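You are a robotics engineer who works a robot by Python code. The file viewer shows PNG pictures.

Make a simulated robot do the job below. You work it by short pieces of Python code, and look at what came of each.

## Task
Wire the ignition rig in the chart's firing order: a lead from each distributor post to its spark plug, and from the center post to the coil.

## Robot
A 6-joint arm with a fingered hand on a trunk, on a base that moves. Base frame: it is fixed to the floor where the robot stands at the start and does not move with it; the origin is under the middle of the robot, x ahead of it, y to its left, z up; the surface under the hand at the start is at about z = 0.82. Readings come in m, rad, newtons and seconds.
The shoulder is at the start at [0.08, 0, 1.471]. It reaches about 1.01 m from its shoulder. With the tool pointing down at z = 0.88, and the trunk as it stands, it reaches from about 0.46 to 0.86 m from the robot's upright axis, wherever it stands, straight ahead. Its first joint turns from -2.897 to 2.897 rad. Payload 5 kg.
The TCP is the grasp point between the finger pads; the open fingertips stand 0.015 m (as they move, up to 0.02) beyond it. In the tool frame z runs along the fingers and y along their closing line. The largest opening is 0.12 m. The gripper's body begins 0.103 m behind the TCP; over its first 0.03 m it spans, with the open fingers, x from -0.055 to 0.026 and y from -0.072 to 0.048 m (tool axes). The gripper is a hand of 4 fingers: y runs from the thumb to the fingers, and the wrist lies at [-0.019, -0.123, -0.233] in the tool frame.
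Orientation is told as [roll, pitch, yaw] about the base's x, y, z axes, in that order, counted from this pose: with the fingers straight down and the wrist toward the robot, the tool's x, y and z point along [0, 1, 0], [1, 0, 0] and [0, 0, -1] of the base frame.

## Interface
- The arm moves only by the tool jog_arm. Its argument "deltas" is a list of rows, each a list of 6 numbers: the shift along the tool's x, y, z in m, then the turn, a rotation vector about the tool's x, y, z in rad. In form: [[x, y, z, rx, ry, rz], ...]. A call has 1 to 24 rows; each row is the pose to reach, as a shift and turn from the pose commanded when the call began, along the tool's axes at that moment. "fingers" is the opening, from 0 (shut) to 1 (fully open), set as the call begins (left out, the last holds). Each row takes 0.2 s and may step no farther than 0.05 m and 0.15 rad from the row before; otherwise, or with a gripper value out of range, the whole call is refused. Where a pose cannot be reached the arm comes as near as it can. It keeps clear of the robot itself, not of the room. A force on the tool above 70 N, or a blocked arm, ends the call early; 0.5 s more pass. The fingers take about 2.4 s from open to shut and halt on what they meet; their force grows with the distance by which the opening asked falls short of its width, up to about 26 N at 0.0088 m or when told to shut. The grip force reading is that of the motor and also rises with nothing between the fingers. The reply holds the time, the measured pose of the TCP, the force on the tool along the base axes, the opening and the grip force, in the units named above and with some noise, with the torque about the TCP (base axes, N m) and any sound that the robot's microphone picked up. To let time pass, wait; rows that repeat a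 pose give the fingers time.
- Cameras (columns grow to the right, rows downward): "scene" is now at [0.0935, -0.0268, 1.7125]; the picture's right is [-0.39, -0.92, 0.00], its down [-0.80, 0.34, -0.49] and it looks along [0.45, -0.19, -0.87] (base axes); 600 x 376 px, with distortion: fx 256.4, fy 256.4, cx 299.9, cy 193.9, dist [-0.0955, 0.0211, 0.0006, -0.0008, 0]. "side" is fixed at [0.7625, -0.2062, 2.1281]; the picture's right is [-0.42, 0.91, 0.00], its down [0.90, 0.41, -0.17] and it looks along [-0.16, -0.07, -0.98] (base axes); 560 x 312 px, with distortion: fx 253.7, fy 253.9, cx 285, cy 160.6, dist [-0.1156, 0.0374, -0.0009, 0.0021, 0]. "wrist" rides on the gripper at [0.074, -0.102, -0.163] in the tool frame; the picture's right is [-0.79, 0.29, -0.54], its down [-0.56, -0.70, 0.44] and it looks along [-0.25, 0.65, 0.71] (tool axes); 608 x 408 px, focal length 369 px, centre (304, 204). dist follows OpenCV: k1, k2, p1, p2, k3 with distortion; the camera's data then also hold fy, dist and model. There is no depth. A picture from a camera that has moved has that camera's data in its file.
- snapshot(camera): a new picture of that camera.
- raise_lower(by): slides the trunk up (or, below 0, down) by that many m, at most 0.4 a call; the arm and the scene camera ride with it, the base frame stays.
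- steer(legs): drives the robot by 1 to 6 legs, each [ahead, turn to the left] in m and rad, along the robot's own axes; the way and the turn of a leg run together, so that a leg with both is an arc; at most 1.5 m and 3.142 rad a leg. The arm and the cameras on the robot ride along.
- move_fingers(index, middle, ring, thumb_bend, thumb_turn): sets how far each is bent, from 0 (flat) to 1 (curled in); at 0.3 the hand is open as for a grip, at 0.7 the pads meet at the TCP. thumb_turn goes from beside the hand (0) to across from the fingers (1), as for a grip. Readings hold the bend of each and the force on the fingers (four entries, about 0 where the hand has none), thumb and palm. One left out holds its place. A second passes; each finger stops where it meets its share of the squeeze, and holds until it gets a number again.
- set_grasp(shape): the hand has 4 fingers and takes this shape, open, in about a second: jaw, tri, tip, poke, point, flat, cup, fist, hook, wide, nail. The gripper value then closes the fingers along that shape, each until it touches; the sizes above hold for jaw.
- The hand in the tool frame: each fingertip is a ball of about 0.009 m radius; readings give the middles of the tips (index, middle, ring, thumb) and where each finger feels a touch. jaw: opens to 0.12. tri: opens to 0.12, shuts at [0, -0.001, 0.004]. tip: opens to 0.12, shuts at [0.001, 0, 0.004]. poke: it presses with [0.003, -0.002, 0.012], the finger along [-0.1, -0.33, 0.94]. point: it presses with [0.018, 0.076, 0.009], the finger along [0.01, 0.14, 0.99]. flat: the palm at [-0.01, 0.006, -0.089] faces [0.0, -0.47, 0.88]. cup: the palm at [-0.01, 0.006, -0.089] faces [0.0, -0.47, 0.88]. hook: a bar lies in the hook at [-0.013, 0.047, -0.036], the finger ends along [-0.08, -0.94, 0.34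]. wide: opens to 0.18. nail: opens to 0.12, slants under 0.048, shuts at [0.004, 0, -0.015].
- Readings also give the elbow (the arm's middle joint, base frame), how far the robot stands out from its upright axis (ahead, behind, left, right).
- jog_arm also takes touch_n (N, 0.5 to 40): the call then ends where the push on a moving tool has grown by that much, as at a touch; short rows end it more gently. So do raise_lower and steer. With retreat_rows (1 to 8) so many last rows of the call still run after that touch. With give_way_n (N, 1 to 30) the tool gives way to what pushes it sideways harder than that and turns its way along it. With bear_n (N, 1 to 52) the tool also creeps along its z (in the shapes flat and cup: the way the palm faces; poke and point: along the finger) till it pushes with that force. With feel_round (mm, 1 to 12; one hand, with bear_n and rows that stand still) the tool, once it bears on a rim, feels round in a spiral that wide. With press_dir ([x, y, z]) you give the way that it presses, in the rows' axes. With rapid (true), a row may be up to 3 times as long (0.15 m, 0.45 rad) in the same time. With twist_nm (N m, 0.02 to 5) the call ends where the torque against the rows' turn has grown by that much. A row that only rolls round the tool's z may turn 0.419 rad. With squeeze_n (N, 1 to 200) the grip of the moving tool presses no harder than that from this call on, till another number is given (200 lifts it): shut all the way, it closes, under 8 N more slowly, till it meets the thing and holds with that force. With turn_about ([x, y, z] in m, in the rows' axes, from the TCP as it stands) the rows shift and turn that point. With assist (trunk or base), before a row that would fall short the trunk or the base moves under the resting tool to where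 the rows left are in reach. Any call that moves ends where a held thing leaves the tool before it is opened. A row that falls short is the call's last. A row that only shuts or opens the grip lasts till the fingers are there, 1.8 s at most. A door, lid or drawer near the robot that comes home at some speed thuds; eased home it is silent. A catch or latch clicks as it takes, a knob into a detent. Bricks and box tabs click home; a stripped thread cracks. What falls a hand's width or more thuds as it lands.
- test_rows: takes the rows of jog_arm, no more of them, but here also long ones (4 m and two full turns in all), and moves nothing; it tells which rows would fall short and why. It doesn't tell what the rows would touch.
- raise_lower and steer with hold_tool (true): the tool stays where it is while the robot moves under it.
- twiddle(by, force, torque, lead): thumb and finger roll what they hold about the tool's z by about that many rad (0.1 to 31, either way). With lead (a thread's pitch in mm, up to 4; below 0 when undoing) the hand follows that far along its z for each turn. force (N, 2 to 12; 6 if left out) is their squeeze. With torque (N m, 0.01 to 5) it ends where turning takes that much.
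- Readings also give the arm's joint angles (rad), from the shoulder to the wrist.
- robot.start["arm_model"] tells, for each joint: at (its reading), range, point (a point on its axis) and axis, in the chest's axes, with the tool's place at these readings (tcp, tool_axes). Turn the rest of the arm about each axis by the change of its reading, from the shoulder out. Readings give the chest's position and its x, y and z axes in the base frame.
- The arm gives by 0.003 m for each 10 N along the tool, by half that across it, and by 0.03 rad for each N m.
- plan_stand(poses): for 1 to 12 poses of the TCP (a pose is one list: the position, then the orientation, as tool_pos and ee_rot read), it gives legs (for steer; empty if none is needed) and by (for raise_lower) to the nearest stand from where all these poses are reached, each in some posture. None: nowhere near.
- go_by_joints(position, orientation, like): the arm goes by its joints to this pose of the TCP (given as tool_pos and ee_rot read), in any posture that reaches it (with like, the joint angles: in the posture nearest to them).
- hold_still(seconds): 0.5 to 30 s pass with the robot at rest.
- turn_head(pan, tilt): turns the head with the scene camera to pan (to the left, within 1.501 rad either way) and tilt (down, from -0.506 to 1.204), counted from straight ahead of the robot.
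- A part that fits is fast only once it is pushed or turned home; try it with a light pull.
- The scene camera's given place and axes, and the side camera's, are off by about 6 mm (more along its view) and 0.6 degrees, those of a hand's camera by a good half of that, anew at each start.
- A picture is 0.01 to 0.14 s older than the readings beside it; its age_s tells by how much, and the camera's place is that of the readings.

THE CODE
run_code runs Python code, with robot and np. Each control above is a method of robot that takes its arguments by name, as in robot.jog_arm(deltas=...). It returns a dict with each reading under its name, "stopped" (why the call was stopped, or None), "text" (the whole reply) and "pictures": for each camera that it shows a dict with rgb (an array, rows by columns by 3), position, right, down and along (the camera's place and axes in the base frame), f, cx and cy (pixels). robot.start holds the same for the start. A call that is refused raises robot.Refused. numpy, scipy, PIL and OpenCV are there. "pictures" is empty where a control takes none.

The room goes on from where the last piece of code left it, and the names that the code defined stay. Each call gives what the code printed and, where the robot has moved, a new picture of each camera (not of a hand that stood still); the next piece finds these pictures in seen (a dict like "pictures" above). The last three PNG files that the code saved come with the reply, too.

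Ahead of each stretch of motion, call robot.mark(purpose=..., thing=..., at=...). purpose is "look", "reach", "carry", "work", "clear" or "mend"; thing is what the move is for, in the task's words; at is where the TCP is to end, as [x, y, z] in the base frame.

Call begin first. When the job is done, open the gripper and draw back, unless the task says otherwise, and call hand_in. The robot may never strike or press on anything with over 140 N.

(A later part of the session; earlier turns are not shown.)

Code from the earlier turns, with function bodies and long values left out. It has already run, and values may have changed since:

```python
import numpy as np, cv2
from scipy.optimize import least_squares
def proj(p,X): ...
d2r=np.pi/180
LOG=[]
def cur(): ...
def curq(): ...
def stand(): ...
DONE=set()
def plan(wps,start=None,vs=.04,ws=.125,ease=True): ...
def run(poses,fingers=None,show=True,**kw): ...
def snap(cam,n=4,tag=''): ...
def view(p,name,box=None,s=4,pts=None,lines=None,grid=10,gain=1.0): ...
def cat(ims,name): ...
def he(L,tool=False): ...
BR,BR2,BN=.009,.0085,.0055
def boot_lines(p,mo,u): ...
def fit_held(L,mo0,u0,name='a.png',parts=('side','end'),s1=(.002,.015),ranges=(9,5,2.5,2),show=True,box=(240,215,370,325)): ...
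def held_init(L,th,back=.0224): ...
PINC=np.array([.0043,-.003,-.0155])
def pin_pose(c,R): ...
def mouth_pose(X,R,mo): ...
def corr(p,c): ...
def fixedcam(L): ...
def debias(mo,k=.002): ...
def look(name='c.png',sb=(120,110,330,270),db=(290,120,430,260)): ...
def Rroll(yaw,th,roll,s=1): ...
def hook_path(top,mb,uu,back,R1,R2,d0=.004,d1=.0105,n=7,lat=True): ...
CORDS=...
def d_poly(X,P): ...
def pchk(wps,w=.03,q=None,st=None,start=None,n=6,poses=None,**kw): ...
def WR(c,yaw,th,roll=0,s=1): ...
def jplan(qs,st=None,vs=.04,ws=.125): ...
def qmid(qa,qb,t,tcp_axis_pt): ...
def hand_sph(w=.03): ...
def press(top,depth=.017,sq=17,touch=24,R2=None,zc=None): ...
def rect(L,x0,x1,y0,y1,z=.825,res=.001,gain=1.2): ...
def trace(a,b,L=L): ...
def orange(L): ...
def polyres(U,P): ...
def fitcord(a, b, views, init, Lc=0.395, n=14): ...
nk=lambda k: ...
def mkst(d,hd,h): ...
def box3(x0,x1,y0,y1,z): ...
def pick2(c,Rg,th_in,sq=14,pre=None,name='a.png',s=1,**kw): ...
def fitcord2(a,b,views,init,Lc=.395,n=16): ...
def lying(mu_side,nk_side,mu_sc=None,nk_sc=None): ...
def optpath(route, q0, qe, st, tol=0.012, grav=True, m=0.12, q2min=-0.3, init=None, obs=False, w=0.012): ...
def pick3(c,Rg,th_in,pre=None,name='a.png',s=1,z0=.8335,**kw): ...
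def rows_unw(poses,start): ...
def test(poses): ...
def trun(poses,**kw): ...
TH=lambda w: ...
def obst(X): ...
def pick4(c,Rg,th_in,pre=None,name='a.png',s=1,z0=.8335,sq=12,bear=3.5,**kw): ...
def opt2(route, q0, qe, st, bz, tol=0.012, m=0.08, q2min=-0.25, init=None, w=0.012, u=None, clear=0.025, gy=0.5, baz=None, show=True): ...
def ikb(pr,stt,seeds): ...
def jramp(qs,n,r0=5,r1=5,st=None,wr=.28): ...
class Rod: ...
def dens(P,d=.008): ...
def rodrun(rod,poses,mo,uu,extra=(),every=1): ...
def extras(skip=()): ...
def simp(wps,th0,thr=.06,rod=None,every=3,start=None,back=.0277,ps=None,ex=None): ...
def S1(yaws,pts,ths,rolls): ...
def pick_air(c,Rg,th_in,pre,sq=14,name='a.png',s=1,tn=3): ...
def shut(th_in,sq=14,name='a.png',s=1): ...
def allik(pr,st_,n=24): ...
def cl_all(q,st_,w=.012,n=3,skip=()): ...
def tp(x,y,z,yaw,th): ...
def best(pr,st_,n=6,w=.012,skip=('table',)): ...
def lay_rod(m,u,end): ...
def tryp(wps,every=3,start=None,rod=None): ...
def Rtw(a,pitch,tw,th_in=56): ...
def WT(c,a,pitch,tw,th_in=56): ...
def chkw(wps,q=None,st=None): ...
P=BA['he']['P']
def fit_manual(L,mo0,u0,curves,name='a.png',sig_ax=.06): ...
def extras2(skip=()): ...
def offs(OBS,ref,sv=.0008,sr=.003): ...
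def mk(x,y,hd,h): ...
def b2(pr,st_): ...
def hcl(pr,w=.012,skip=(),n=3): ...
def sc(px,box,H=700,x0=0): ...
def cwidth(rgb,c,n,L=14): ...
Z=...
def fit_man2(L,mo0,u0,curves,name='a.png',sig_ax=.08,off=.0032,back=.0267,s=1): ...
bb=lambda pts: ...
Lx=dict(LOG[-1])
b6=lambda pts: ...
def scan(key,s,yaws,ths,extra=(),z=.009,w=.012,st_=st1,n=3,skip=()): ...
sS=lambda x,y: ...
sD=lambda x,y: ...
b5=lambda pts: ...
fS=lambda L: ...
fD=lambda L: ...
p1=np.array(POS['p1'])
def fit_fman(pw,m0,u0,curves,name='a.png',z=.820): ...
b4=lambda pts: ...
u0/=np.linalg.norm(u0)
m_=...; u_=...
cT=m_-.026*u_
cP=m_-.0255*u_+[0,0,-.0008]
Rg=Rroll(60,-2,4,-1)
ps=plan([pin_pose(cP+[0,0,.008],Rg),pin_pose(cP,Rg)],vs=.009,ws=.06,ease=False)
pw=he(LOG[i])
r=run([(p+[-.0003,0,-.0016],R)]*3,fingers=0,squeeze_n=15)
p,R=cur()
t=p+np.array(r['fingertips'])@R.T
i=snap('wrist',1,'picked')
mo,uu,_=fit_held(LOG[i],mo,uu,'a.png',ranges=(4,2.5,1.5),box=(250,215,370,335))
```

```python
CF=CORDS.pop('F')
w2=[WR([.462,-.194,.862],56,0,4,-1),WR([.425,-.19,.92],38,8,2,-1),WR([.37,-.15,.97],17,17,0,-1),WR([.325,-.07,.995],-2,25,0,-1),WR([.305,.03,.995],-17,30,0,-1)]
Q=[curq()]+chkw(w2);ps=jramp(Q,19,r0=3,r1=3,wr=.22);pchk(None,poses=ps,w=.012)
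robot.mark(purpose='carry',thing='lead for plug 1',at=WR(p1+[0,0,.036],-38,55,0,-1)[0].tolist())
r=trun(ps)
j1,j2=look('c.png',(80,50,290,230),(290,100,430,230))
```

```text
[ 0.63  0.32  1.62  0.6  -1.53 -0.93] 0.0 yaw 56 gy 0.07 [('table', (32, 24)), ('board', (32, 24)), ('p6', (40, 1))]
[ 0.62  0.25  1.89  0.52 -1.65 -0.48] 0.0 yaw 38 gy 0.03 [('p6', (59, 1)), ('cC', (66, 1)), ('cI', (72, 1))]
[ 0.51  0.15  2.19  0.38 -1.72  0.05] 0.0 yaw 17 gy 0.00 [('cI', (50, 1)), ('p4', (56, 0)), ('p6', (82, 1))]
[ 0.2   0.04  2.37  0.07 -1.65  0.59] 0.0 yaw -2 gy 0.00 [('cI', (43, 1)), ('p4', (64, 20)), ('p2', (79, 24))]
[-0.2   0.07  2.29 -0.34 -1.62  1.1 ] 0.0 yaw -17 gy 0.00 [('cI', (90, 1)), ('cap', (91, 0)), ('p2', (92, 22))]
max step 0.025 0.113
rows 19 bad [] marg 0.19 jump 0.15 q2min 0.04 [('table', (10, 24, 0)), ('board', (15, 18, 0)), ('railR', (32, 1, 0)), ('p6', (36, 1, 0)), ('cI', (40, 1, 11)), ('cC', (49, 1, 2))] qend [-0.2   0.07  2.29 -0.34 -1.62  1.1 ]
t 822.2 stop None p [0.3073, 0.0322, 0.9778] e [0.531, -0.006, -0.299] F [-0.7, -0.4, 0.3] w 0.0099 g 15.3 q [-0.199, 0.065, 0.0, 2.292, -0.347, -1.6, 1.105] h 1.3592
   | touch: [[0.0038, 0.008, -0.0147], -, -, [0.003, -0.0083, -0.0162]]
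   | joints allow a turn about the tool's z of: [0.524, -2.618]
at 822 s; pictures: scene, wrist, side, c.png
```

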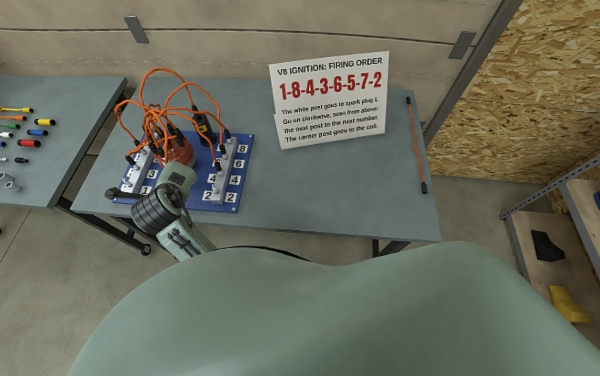

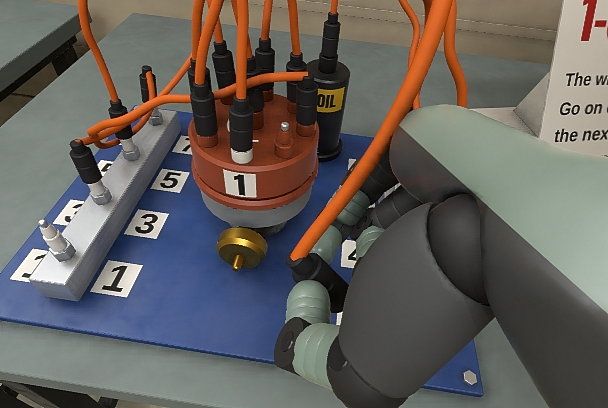

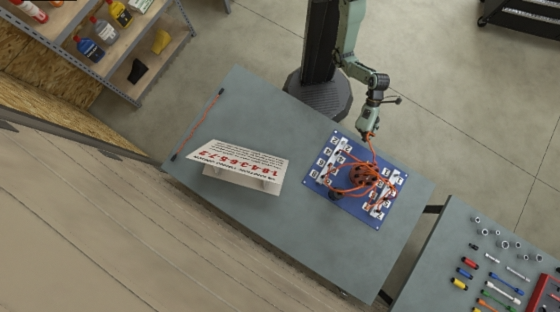

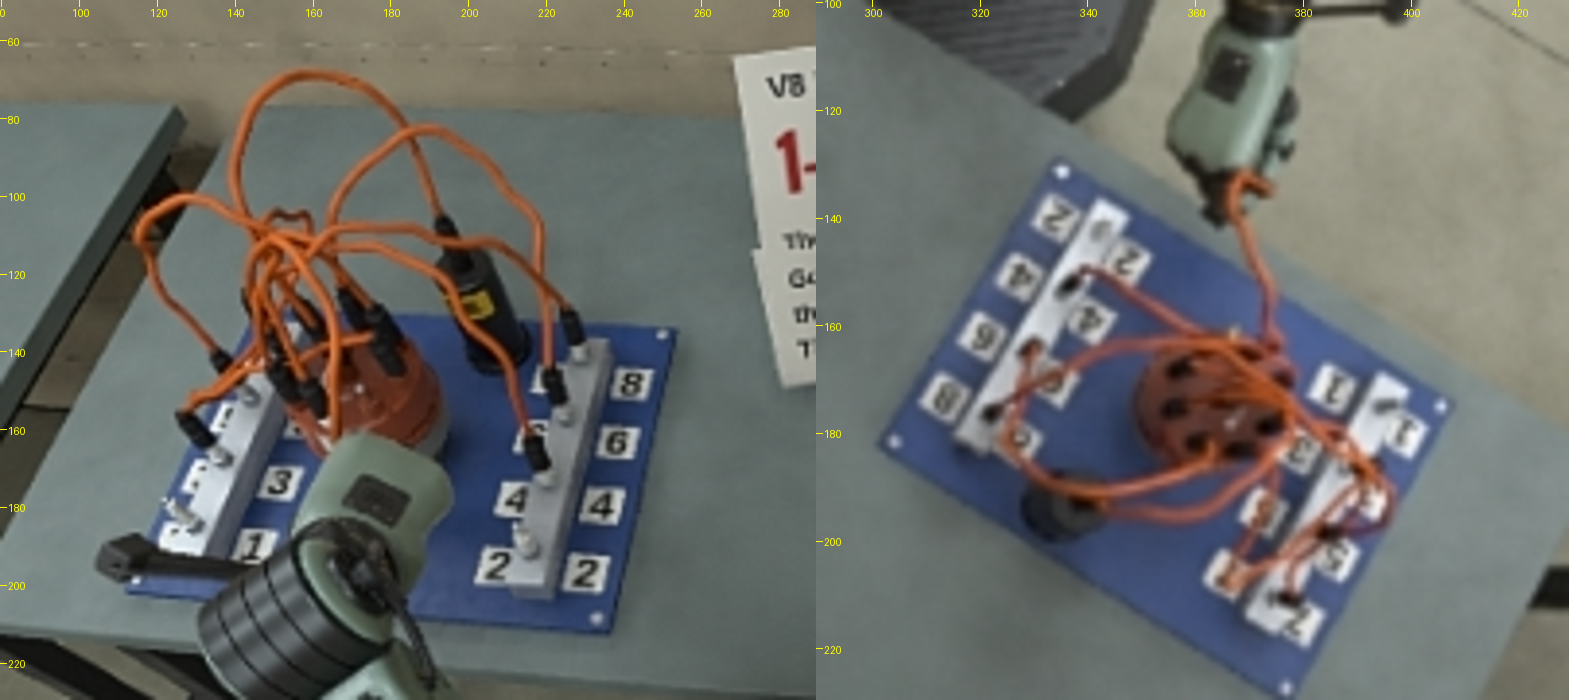

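```python
iA=snap('wrist',2)
w2=[WR([.318,.115,.985],-28,39,0,-1),WR([.345,.175,.962],-36,50,0,-1),WR([.362,.2,.952],-38,54,0,-1)]
Lx['tp'],Lx['tR']=w2[-1];print(proj(he(Lx),P['p1']))
Q=[curq()]+chkw(w2);ps=jramp(Q,11,r0=3,r1=3,wr=.22);pchk(None,poses=ps,w=.012)
r=trun(ps)
i=snap('wrist',2)
view(LOG[i]['p'],'b.png',(200,200,380,360),6,gain=1.4,pts={'p1':proj(he(LOG[i]),P['p1'])[0]})
Wk=[k for k,L in enumerate(LOG) if L['cam']=='wrist' and L['t']>795];ims=[]
for k in Wk:
    c=proj(he(LOG[k]),P['p1'])[0]
    if (P['p1']-he(LOG[k])['position'])@he(LOG[k])['along']>0 and 12<c[0]<596 and 12<c[1]<396 and not (c[0]>330 and c[1]>110) and LOG[k]['t'] not in [LOG[j]['t'] for j in Wk if j<k]:
        x,y=int(round(c[0])),int(round(c[1]));print(k,round(LOG[k]['t']),c.round(1))
        ims.append(view(LOG[k]['p'],None,(x-12,y-12,x+12,y+12),9,pts={k:c},grid=5,gain=1.2))
cat(ims,'a.png')
```

```text
[[252.7121 308.8507]]
[-0.39  0.16  2.06 -0.57 -1.49  1.51] 0.0 yaw -28 gy 0.00 [('d1', (61, 1)), ('cap', (68, 0)), ('d2', (80, 1))]
[-0.46  0.23  1.79 -0.76 -1.3   1.91] 0.0 yaw -36 gy 0.00 [('cap', (45, 1)), ('brass', (45, 22)), ('d1', (51, 1))]
[-0.47  0.27  1.65 -0.83 -1.21  2.05] 0.0 yaw -38 gy 0.00 [('cap', (38, 1)), ('brass', (43, 22)), ('d8', (51, 1))]
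max step 0.024 0.086
rows 11 bad [] marg 0.28 jump 0.14 q2min 0.07 [('cap', (38, 1, 10)), ('brass', (42, 22, 8)), ('d1', (51, 1, 7)), ('d8', (51, 1, 10)), ('cD', (59, 1, 10)), ('p1', (61, 24, 10))] qend [-0.47  0.27  1.65 -0.83 -1.21  2.05]
t 824.8 stop None p [0.3692, 0.2085, 0.9402] e [0.938, -0.001, -0.658] F [-0.9, -0.4, 0.0] w 0.0099 g 14.9 q [-0.473, 0.278, 0.0, 1.651, -0.824, -1.208, 2.047] h 1.3592
   | touch: [[0.0042, 0.0084, -0.0155], -, -, [0.0027, -0.009, -0.0164]]
   | joints allow a turn about the tool's z of: [1.396, -1.222]
386 796 [142.1  34.7]
389 799 [167.3  13.3]
391 806 [246.4  14.9]
392 807 [250.1  15.6]
393 810 [228.6  65.8]
403 822 [ 41.1 220.9]
404 825 [255.9 305.8]
at 825 s; pictures: scene, wrist, side, b.png, a.png
```

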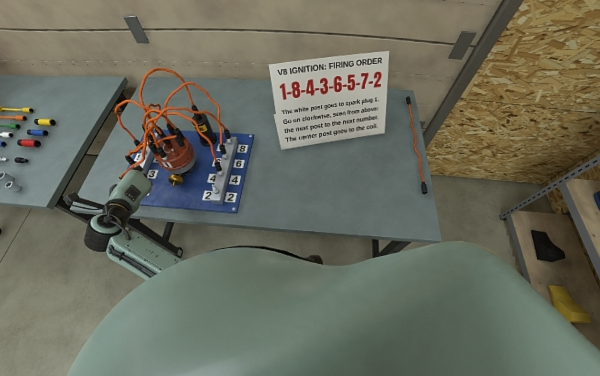

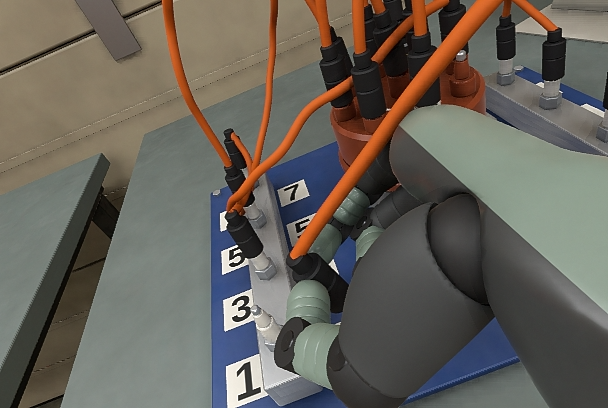

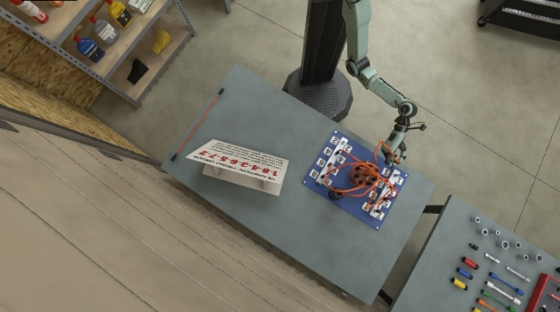

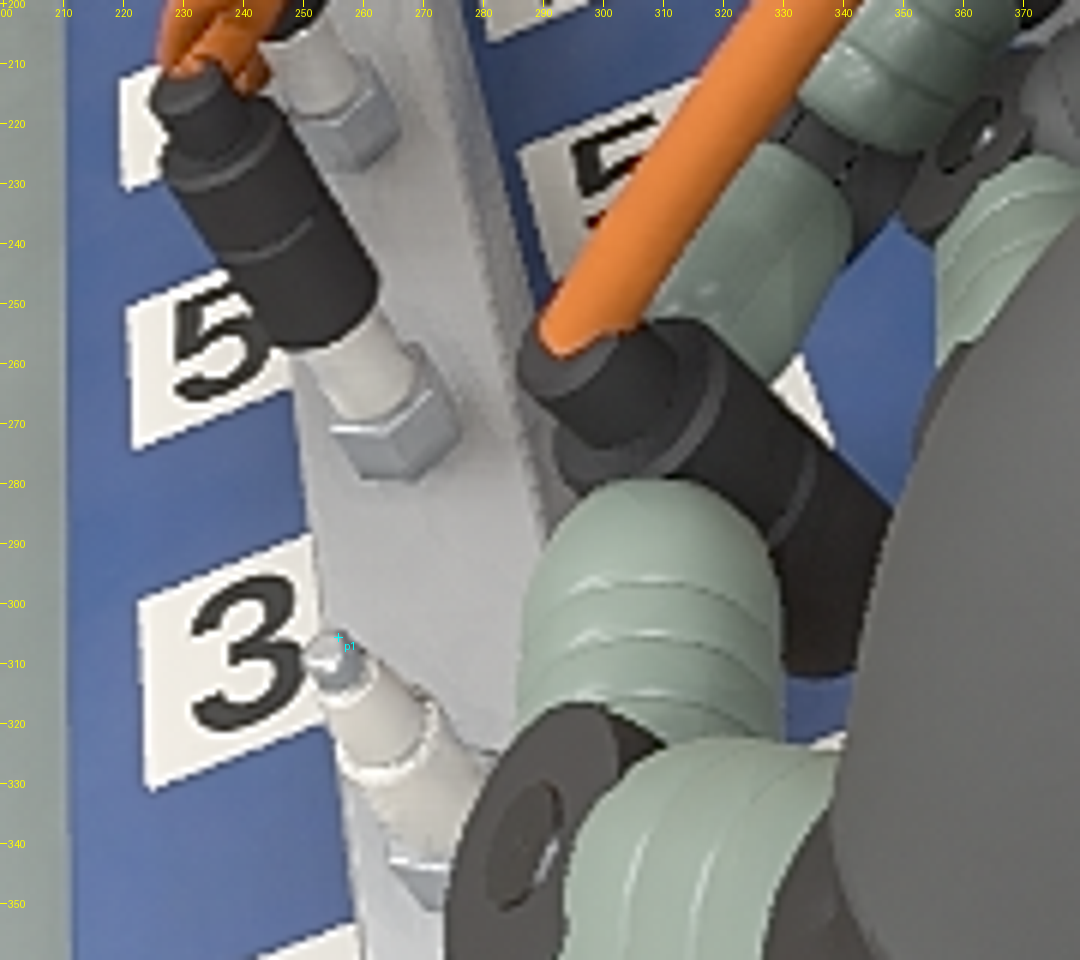

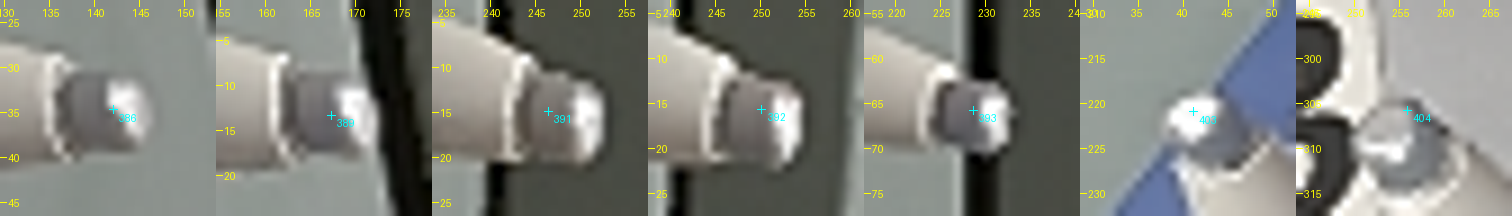

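```python
OBS1=[(386,P['p1'],(141.2,35.0)),(393,P['p1'],(228.3,66.3)),(403,P['p1'],(42.9,223.2)),(404,P['p1'],(255.3,309.8))]
wh=offs(OBS1,None);top=wh(P['p1'],404)+[0,0,.0025];print(top,top-p1)
mo,uu=fit_man2(LOG[i],mo,uu,[([0],b6([(800,676),(845,675)])),([2,3],b6([(840,457),(885,503)])),([1],b6([(813,458),(800,500),(780,538)])),([5,6],b6([(722,335),(765,378),(562,472),(578,492)])),([4],b6([(723,375),(700,430),(655,475),(680,318)])),([7],b6([(519,365),(530,392)])),([8,9],b6([(545,408),(570,430)]))],sig_ax=.08,back=.026,off=.001,s=-1)
mb=debias(mo,.0008);R1=Rroll(-38,54,0,-1);R2=Rroll(-37,65,0,-1)
A,B=hook_path(top,mb,uu,.026,R1,R2,n=4)
pre=plan([mouth_pose(top+[-.016,-.02,.018],R1,mb),mouth_pose(top+[-.002,-.003,.0125],R1,mb)],vs=.014,ws=.05,ease=False)
pchk(None,poses=pre+A+B+[(B[-1][0]-Z*.012,R2)],w=.012);print(test(pre+A+B))
```

```text
t [ 0.0002  0.0013 -0.0018] r [-0.0027  0.002   0.    ] res [0.  0.  0.1 0.1 0.2 0.  0.1 0.1]
[0.3999 0.2464 0.9051] [-0.0007  0.0016 -0.0025]
mouth [-0.0202  0.0008 -0.006 ] th -67.6 uy 5.2 back 0.025962920549736087 res [ 1.2  0.6  0.2  0.1  0.1  0.7  0.6  1.7  2.   1.5  1.3  0.4  0.2  0.4  1.   0.3  0.2  0.3  0.   0.1 -1.6  0.2 -0. ]
tilt 15 az 73
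rows 15 bad [] marg 0.54 jump 0.07 q2min 0.31 [('p1', (0, 24, 14)), ('cD', (18, 1, 5)), ('railL', (25, 22, 14)), ('brass', (25, 9, 14)), ('p3', (30, 0, 9)), ('cA', (33, 0, 8))] qend [-0.45  0.36  1.29 -1.05 -0.89  2.46]
every row is in reach
at 825 s; pictures: scene, wrist, side, a.png
```

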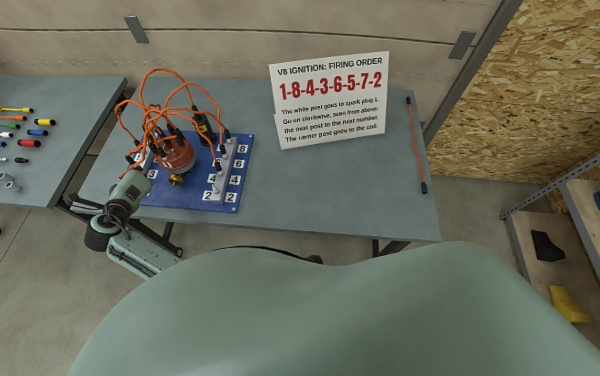

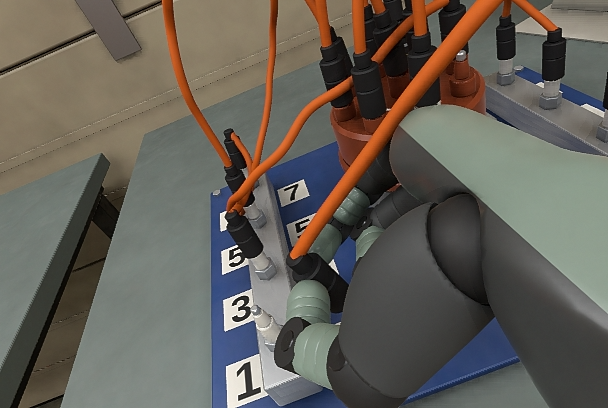

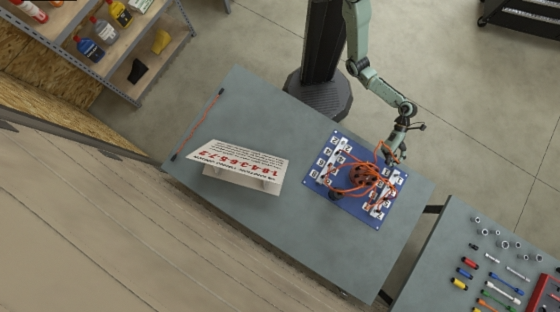

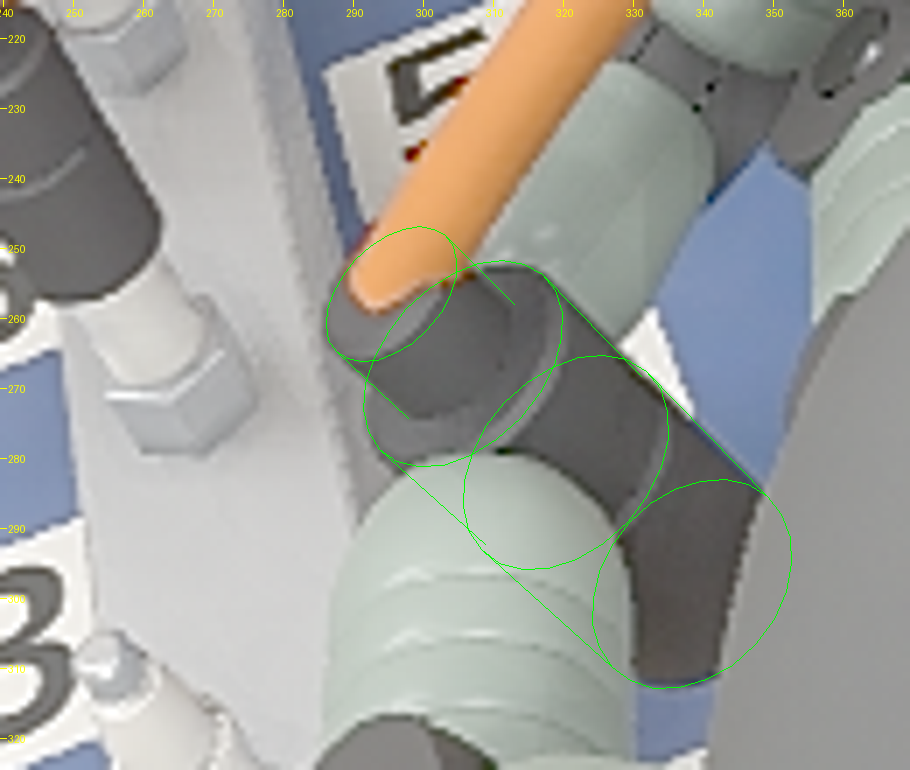

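```python
robot.mark(purpose='work',thing='boot onto spark plug 1',at=B[-1][0].tolist())
r=trun(pre+A[:1],show=False)
p,R=cur();print('mouth-top',p+R@mb-top)
r=trun(A[1:]+B,touch_n=7)
i=snap('wrist',2);view(LOG[i]['p'],'b.png',(260,220,400,380),6,gain=1.4)
p,R=cur();print('mouth-top',p+R@mb-top)
```

```text
mouth-top [-0.0004  0.0006  0.0083]
t 828.6 stop None p [0.41, 0.2555, 0.912] e [1.129, 0.002, -0.642] F [-1.5, 2.0, 3.4] w 0.0098 g 14.8 q [-0.449, 0.358, 0.0, 1.332, -1.012, -0.908, 2.407] h 1.3602
   | touch: [[0.0048, 0.0069, -0.015], -, -, [0.0036, -0.0094, -0.016]]
   | joints allow a turn about the tool's z of: [1.396, -1.047]
mouth-top [ 0.0017 -0.0027 -0.0082]
at 829 s; pictures: scene, wrist, side, b.png
```

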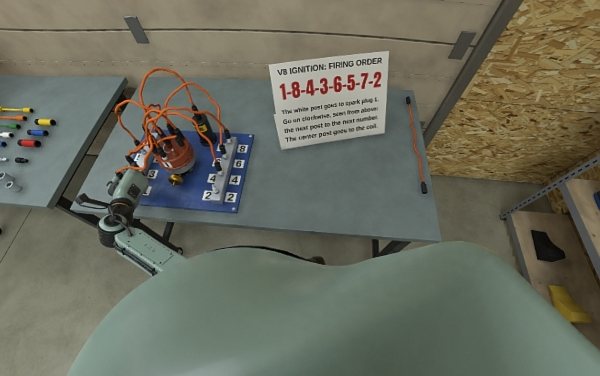

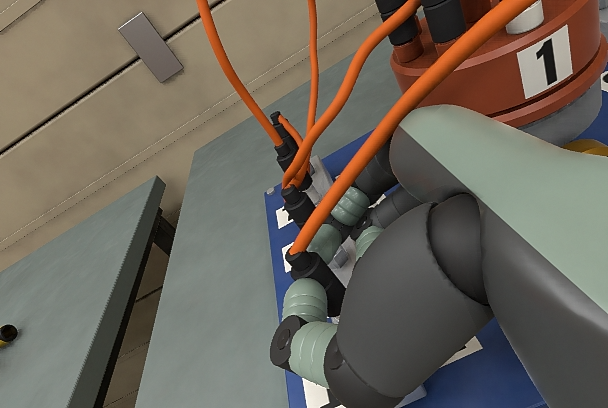

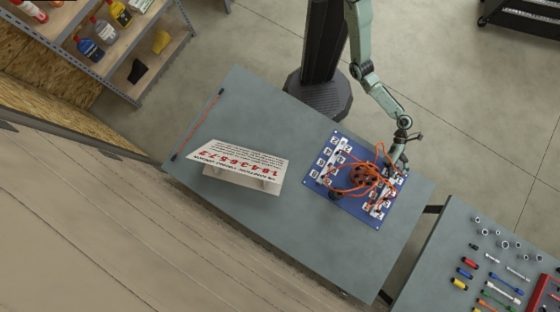

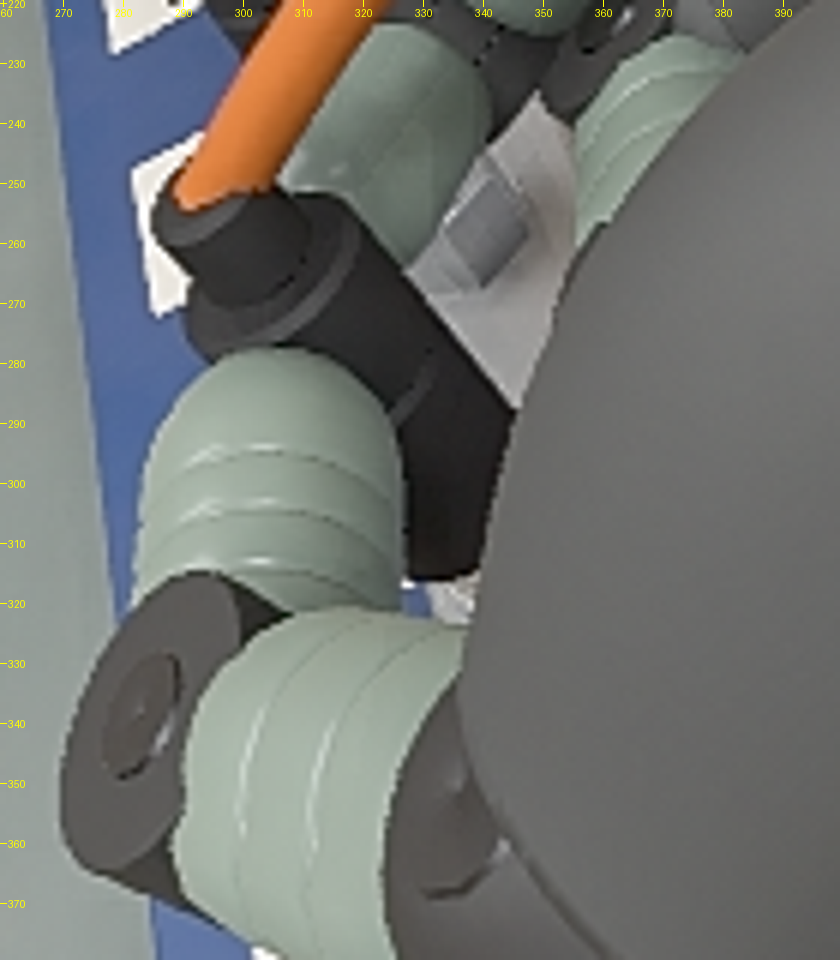

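```python
r=press(top+[0,.0003,0],depth=.0155,sq=21)
i=snap('wrist',2);view(LOG[i]['p'],'b.png',(260,220,400,380),6,gain=1.4)
p,R=cur();t=np.array(r['fingertips']);print('pinch-top',p+R@((t[0]+t[3])/2)-top)
```

```text
pinch-top [0.0018 0.0001 0.0176]
rows 6 bad [] marg 0.54 jump 0.01 q2min 0.36 [('p1', (-1, 24, 5)), ('brass', (24, 9, 5)), ('railL', (25, 22, 5))] qend [-0.45  0.36  1.29 -1.04 -0.89  2.46]
t 830.3 stop None p [0.4092, 0.2564, 0.9034] e [1.135, 0.0, -0.639] F [-1.1, 0.6, 14.3] w 0.0105 g 21.4 q [-0.452, 0.358, 0.0, 1.3, -1.038, -0.892, 2.447] h 1.36
   | touch: [[0.0072, 0.0073, -0.0155], -, -, [0.0059, -0.0084, -0.0169]]
   | joints allow a turn about the tool's z of: [1.396, -1.047]
   | heard: snap
pinch-top [0.0004 0.001  0.0113]
at 830 s; pictures: scene, wrist, side, b.png
```

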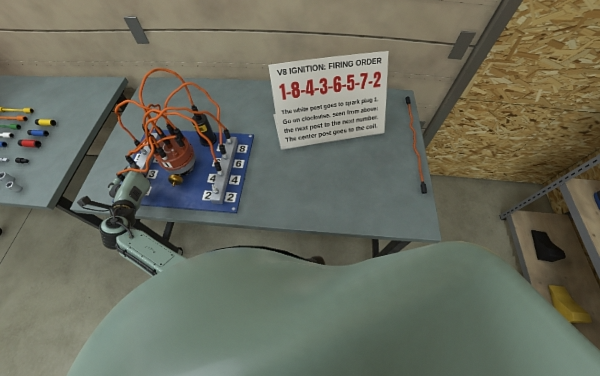

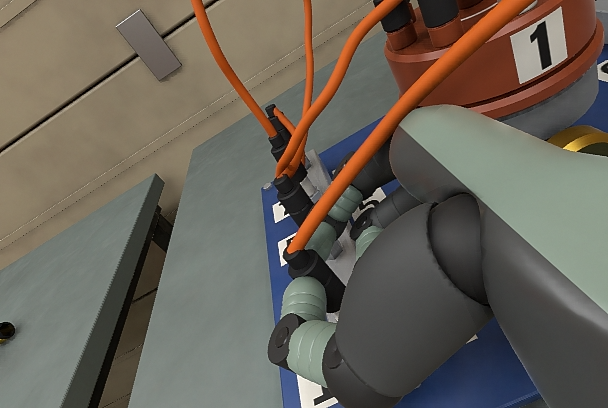

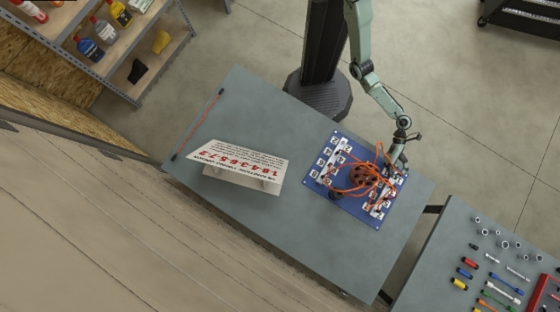

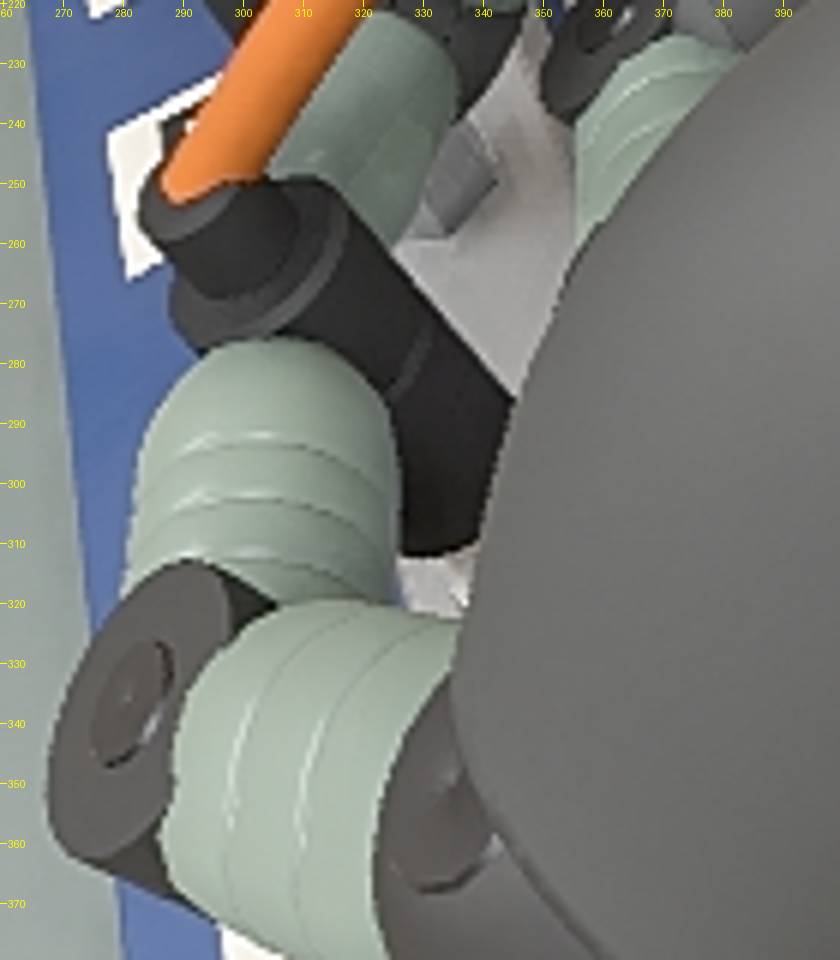

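```python
DONE.add('p1');j1=snap('scene',4);j2=snap('side',4);S,D=fixedcam(LOG[j1]),fixedcam(LOG[j2]);pw=he(LOG[i])
a=view(LOG[j1]['p'],None,(95,85,195,205),6.5,grid=10,gain=1.3);b=view(LOG[j2]['p'],None,(350,125,430,205),9.5,grid=10,gain=1.3);cat([a,b],'a.png')
```

```text
at 830 s; pictures: a.png
```

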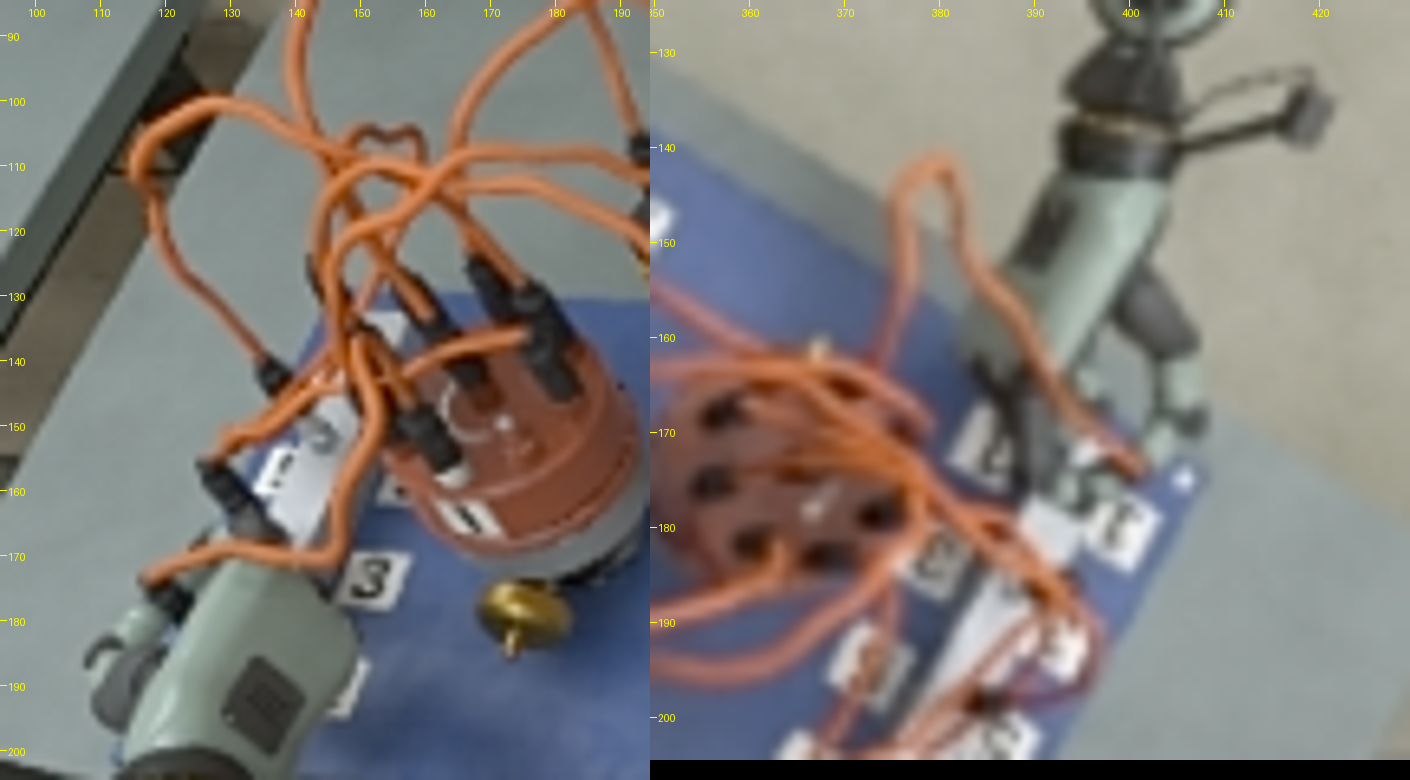

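```python
sS=lambda x,y:(95+x/6.5-.5,85+y/6.5-.5);sD=lambda x,y:(350+(x-650)/9.5-.5,125+y/9.5-.5)
XF=fitcord2(nk('d1'),nk('p1'),[(S,[sS(*u) for u in [(385,360),(358,345),(368,400),(362,450),(342,505),(335,555),(290,560),(230,550),(185,562)]],.0025),(D,[sD(*u) for u in [(885,345),(905,270),(900,205),(935,165),(955,215),(975,275),(1020,330),(1060,405),(1105,447)]],.0025),(pw,[(320,215),(370,152),(420,90),(470,42),(520,5)],.002)],[[.42,.075,1.06],[.37,.075,1.09],[.33,.10,1.06],[.35,.16,1.0],[.38,.22,.96]]);print(XF.round(3))
CORDS['F']=XF
a=view(LOG[j1]['p'],None,(95,85,195,205),5,grid=10,lines=[proj(S,XF)]);b=view(LOG[j2]['p'],None,(350,125,430,205),7.5,grid=10,lines=[proj(D,XF)]);cat([a,b],'a.png')
print(cl_all(curq(),stand(),.02,4))
```

```text
cost 21.8
[[0.437 0.082 1.009]
 [0.435 0.076 1.035]
 [0.428 0.069 1.06 ]
 [0.412 0.061 1.078]
 [0.389 0.051 1.082]
 [0.365 0.05  1.075]
 [0.348 0.061 1.059]
 [0.345 0.075 1.038]
 [0.35  0.09  1.017]
 [0.36  0.108 1.   ]
 [0.37  0.13  0.989]
 [0.381 0.153 0.981]
 [0.391 0.175 0.969]
 [0.398 0.197 0.956]
 [0.401 0.221 0.944]
 [0.401 0.245 0.932]]
[('p1', (-4, 24)), ('cF', (0, 2)), ('brass', (26, 9)), ('railL', (28, 22))]
at 830 s; pictures: a.png
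```

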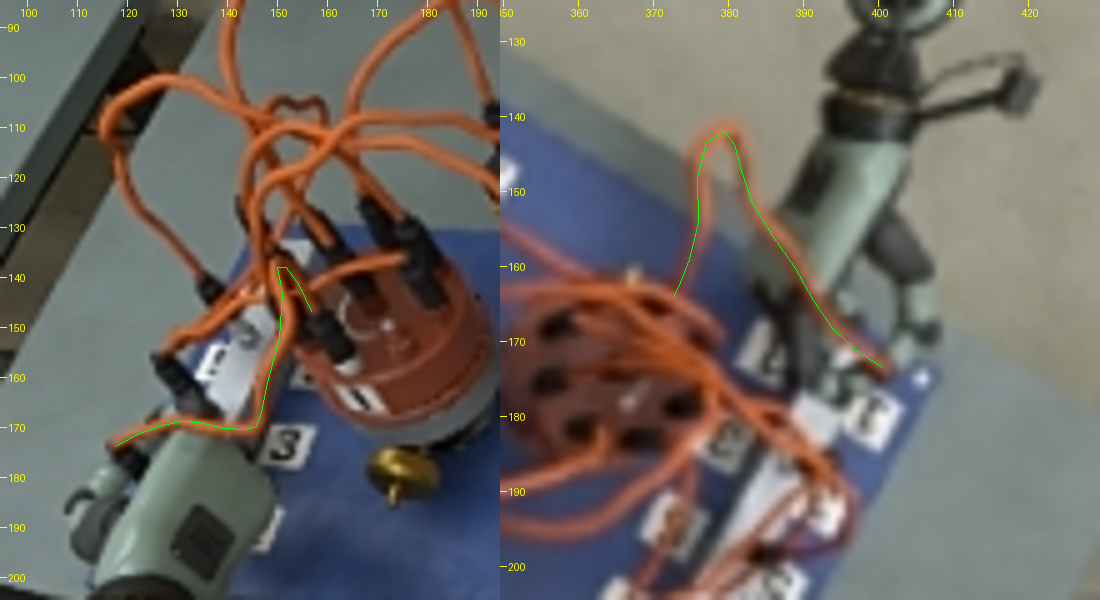

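```python
p,R=cur();c0=p+R@PINC;bk=np.array([np.cos(-127*d2r),np.sin(-127*d2r),0])
wps=[WR(c0+bk*.022+Z*.006,-37,64,0,-1),WR(c0+bk*.04+[-.02,.004,.010],-36,58,0,-1),WR([.305,.205,.94],-32,44,0,-1),WR([.262,.16,.96],-26,26,0,-1)]
ps=plan(wps,vs=.02,ws=.09);pchk(None,poses=ps,w=.022);print(test(ps))
robot.mark(purpose='clear',thing='boot on spark plug 1',at=wps[-1][0].tolist())
r=run([(p+Z*.0025,R),(p+Z*.004,R),(p+Z*.005,R)],fingers=.18)
ps=plan(wps,vs=.02,ws=.09);r=trun(ps)
j1=snap('scene',3);j2=snap('side',3);S,D=fixedcam(LOG[j1]),fixedcam(LOG[j2]);i=snap('wrist',2);pw=he(LOG[i])
a=view(LOG[j1]['p'],None,(95,85,195,205),6.5,grid=10,gain=1.3);b=view(LOG[j2]['p'],None,(350,125,430,205),9.5,grid=10,gain=1.3);cat([a,b],'a.png')
view(LOG[i]['p'],'b.png',None,2,grid=40)
```

```text
rows 11 bad [] marg 0.3 jump 0.12 q2min 0.26 [('cF', (-1, 2, 0)), ('p1', (1, 24, 0)), ('brass', (23, 9, 0)), ('cD', (35, 1, 0)), ('railL', (38, 22, 0)), ('cap', (38, 1, 1))] qend [-0.54  0.27  1.92 -0.65 -1.71  1.47]
every row is in reach
t 831.3 stop None p [0.4086, 0.255, 0.9006] e [1.135, 0.0, -0.641] F [-1.4, -0.5, -1.1] w 0.0229 g 0.0 q [-0.452, 0.354, 0.0, 1.297, -1.044, -0.89, 2.454] h 1.3593
   | joints allow a turn about the tool's z of: [1.396, -1.047]
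t 833.9 stop None p [0.2658, 0.163, 0.945] e [0.453, 0.001, -0.452] F [0.6, -0.3, 0.4] w 0.0229 g 0.0 q [-0.546, 0.271, 0.0, 1.923, -0.656, -1.71, 1.471] h 1.3594
   | joints allow a turn about the tool's z of: [0.349, -3.316]
at 834 s; pictures: scene, wrist, side, a.png, b.png
```

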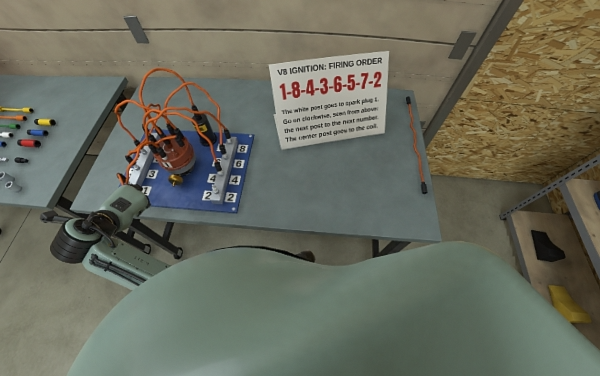

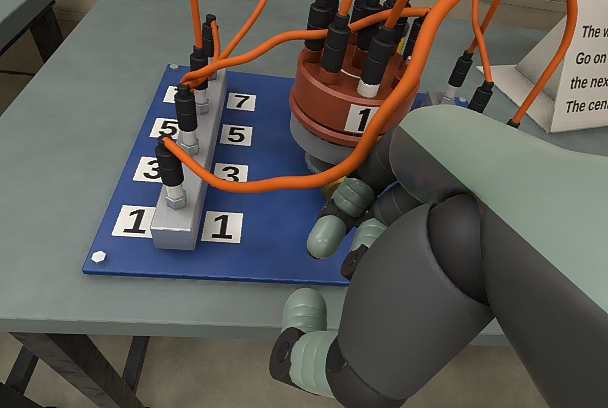

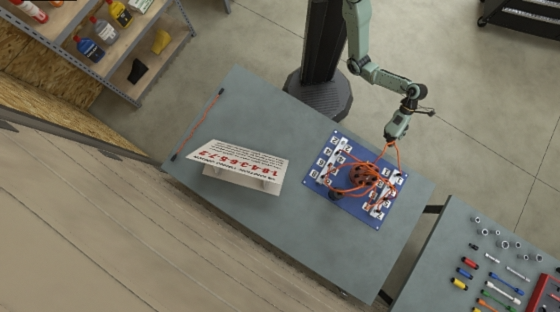

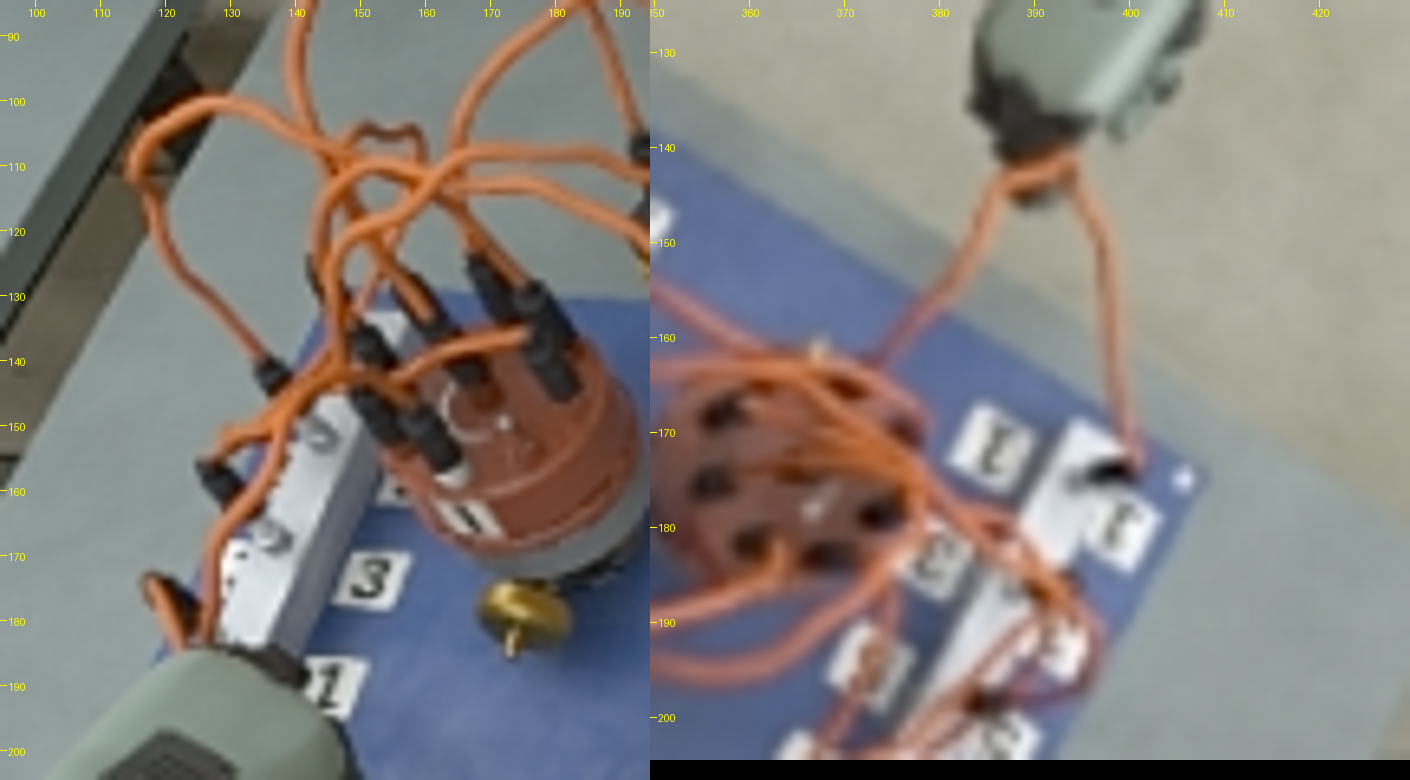

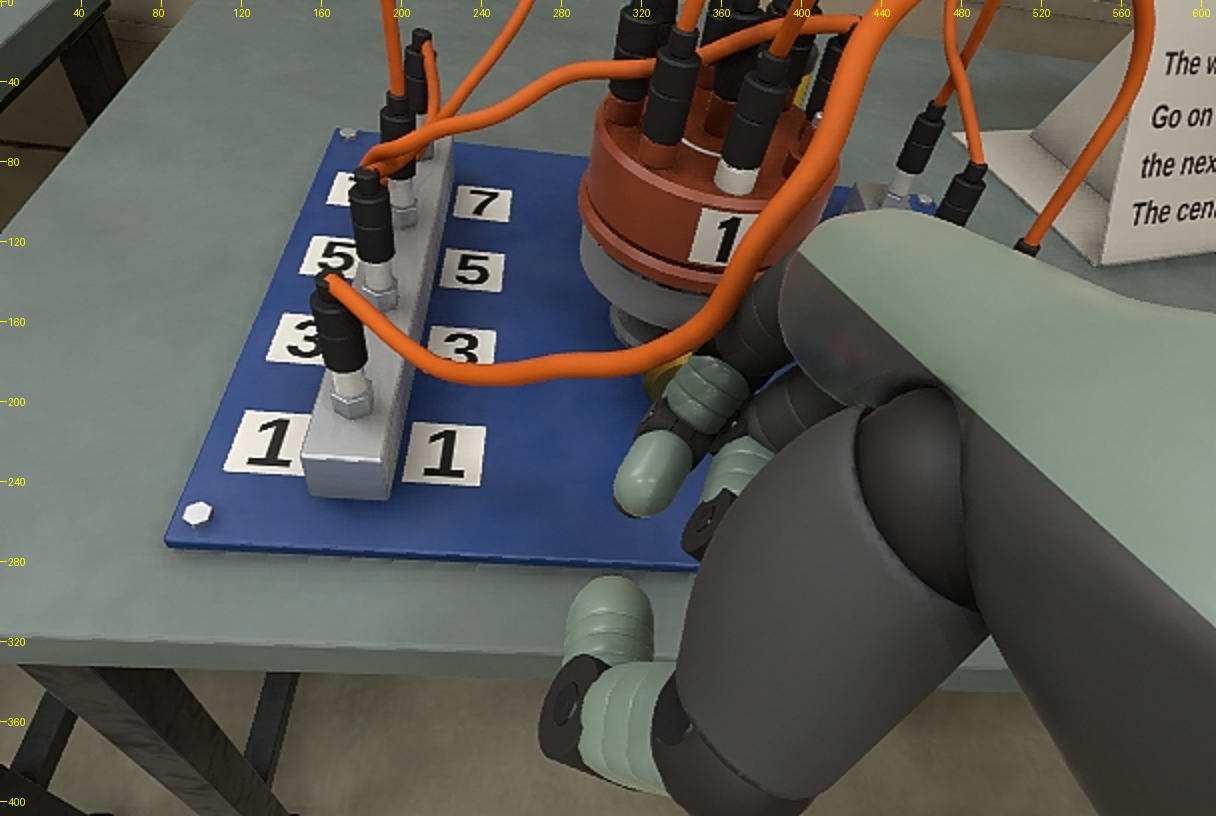

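```python
XF=fitcord2(nk('d1'),nk('p1'),[(S,[sS(*u) for u in [(380,382),(330,372),(285,410),(265,470),(222,530),(208,590),(205,635),(175,620)]],.0025),(D,[sD(*u) for u in [(890,345),(940,290),(980,225),(1000,190),(1040,178),(1072,165),(1100,235),(1115,330),(1125,410)]],.0025),(pw,[(180,153),(210,178),(250,188),(300,182),(345,170),(372,130),(405,85),(428,35),(450,3)],.002)],[[.425,.085,1.06],[.37,.11,1.085],[.325,.135,1.05],[.32,.16,.99],[.35,.21,.95]]);print(XF.round(3))
CORDS['F']=XF
print(cl_all(curq(),stand(),.022,3))
cg=np.array([.535,-.800,.83])
wps=[WR([.232,.13,.955],-26,14,0,-1),WR([.222,.04,.955],-28,2,0,-1),WR([.25,-.12,.96],-34,-6,0,-1),WR([.34,-.36,.96],-50,-16,0,-1),WR([.45,-.63,.93],-78,18*-1,0,1),WR([.52,-.78,.885],-94,-24,0,1),WR([.535,-.800,.858],-96,-24,0,1)]
wps[3]=WR([.34,-.36,.96],-50,-12,0,1);wps[2]=WR([.25,-.12,.96],-34,-6,0,1);wps[1]=WR([.222,.04,.955],-28,-6,0,1)
Q=[curq()]+chkw(wps);ps=jramp(Q,34,r0=3,r1=4,wr=.28);qe=pchk(None,poses=ps,w=.012);print(test(ps))
```

```text
cost 19.7
[[0.437 0.082 1.009]
 [0.43  0.079 1.034]
 [0.418 0.08  1.058]
 [0.398 0.082 1.075]
 [0.373 0.085 1.079]
 [0.348 0.093 1.073]
 [0.33  0.108 1.062]
 [0.314 0.121 1.044]
 [0.304 0.133 1.022]
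 [0.3   0.146 0.999]
 [0.307 0.164 0.981]
 [0.319 0.183 0.964]
 [0.335 0.199 0.95 ]
 [0.355 0.215 0.939]
 [0.378 0.229 0.933]
 [0.401 0.245 0.932]]
[('cF', (7, 1)), ('brass', (99, 0)), ('cap', (106, 1))]
[-0.58  0.29  1.95 -0.71 -1.92  1.33] 0.0 yaw -26 gy 0.00 [('cF', (32, 1)), ('brass', (115, 1)), ('cap', (127, 1))]
[-0.51  0.19  2.12 -0.76 -2.01  1.15] 0.0257 yaw -28 gy 0.00 [('cF', (87, 2)), ('brass', (127, 0)), ('cap', (134, 1))]
[-0.18 -0.02  2.41 -0.68 -2.01  0.96] 0.0059 yaw -34 gy 0.00 [('p2', (111, 24)), ('railR', (114, 24)), ('board', (125, 24))]
[ 0.64 -0.01  2.38 -0.33 -1.76  0.71] 0.0 yaw -50 gy 0.00 [('table', (129, 24)), ('cI', (223, 16)), ('board', (230, 3))]
[ 1.09  0.35  1.76 -0.3  -1.46  0.89] 0.0 yaw -78 gy 0.00 [('table', (100, 24)), ('chart', (168, 24)), ('chartback', (181, 24))]
[ 1.2   0.66  1.07 -0.4  -1.08  1.24] 0.0 yaw -94 gy 0.00 [('table', (55, 24)), ('chart', (113, 3)), ('chartback', (137, 3))]
[ 1.2   0.75  0.81 -0.46 -0.94  1.35] 0.0 yaw -96 gy 0.00 [('table', (28, 24)), ('chart', (98, 3)), ('chartback', (129, 16))]
max step 0.035 0.105
rows 34 bad [] marg 0.0 jump 0.16 q2min -0.02 [('cF', (6, 1, 0)), ('table', (28, 24, 33)), ('chart', (98, 3, 33)), ('p2', (100, 0, 7)), ('brass', (104, 20, 0)), ('cap', (109, 1, 0))] qend [ 1.2   0.75  0.81 -0.46 -0.94  1.35]
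every row is in reach
at 834 s; pictures: scene, wrist, side
```

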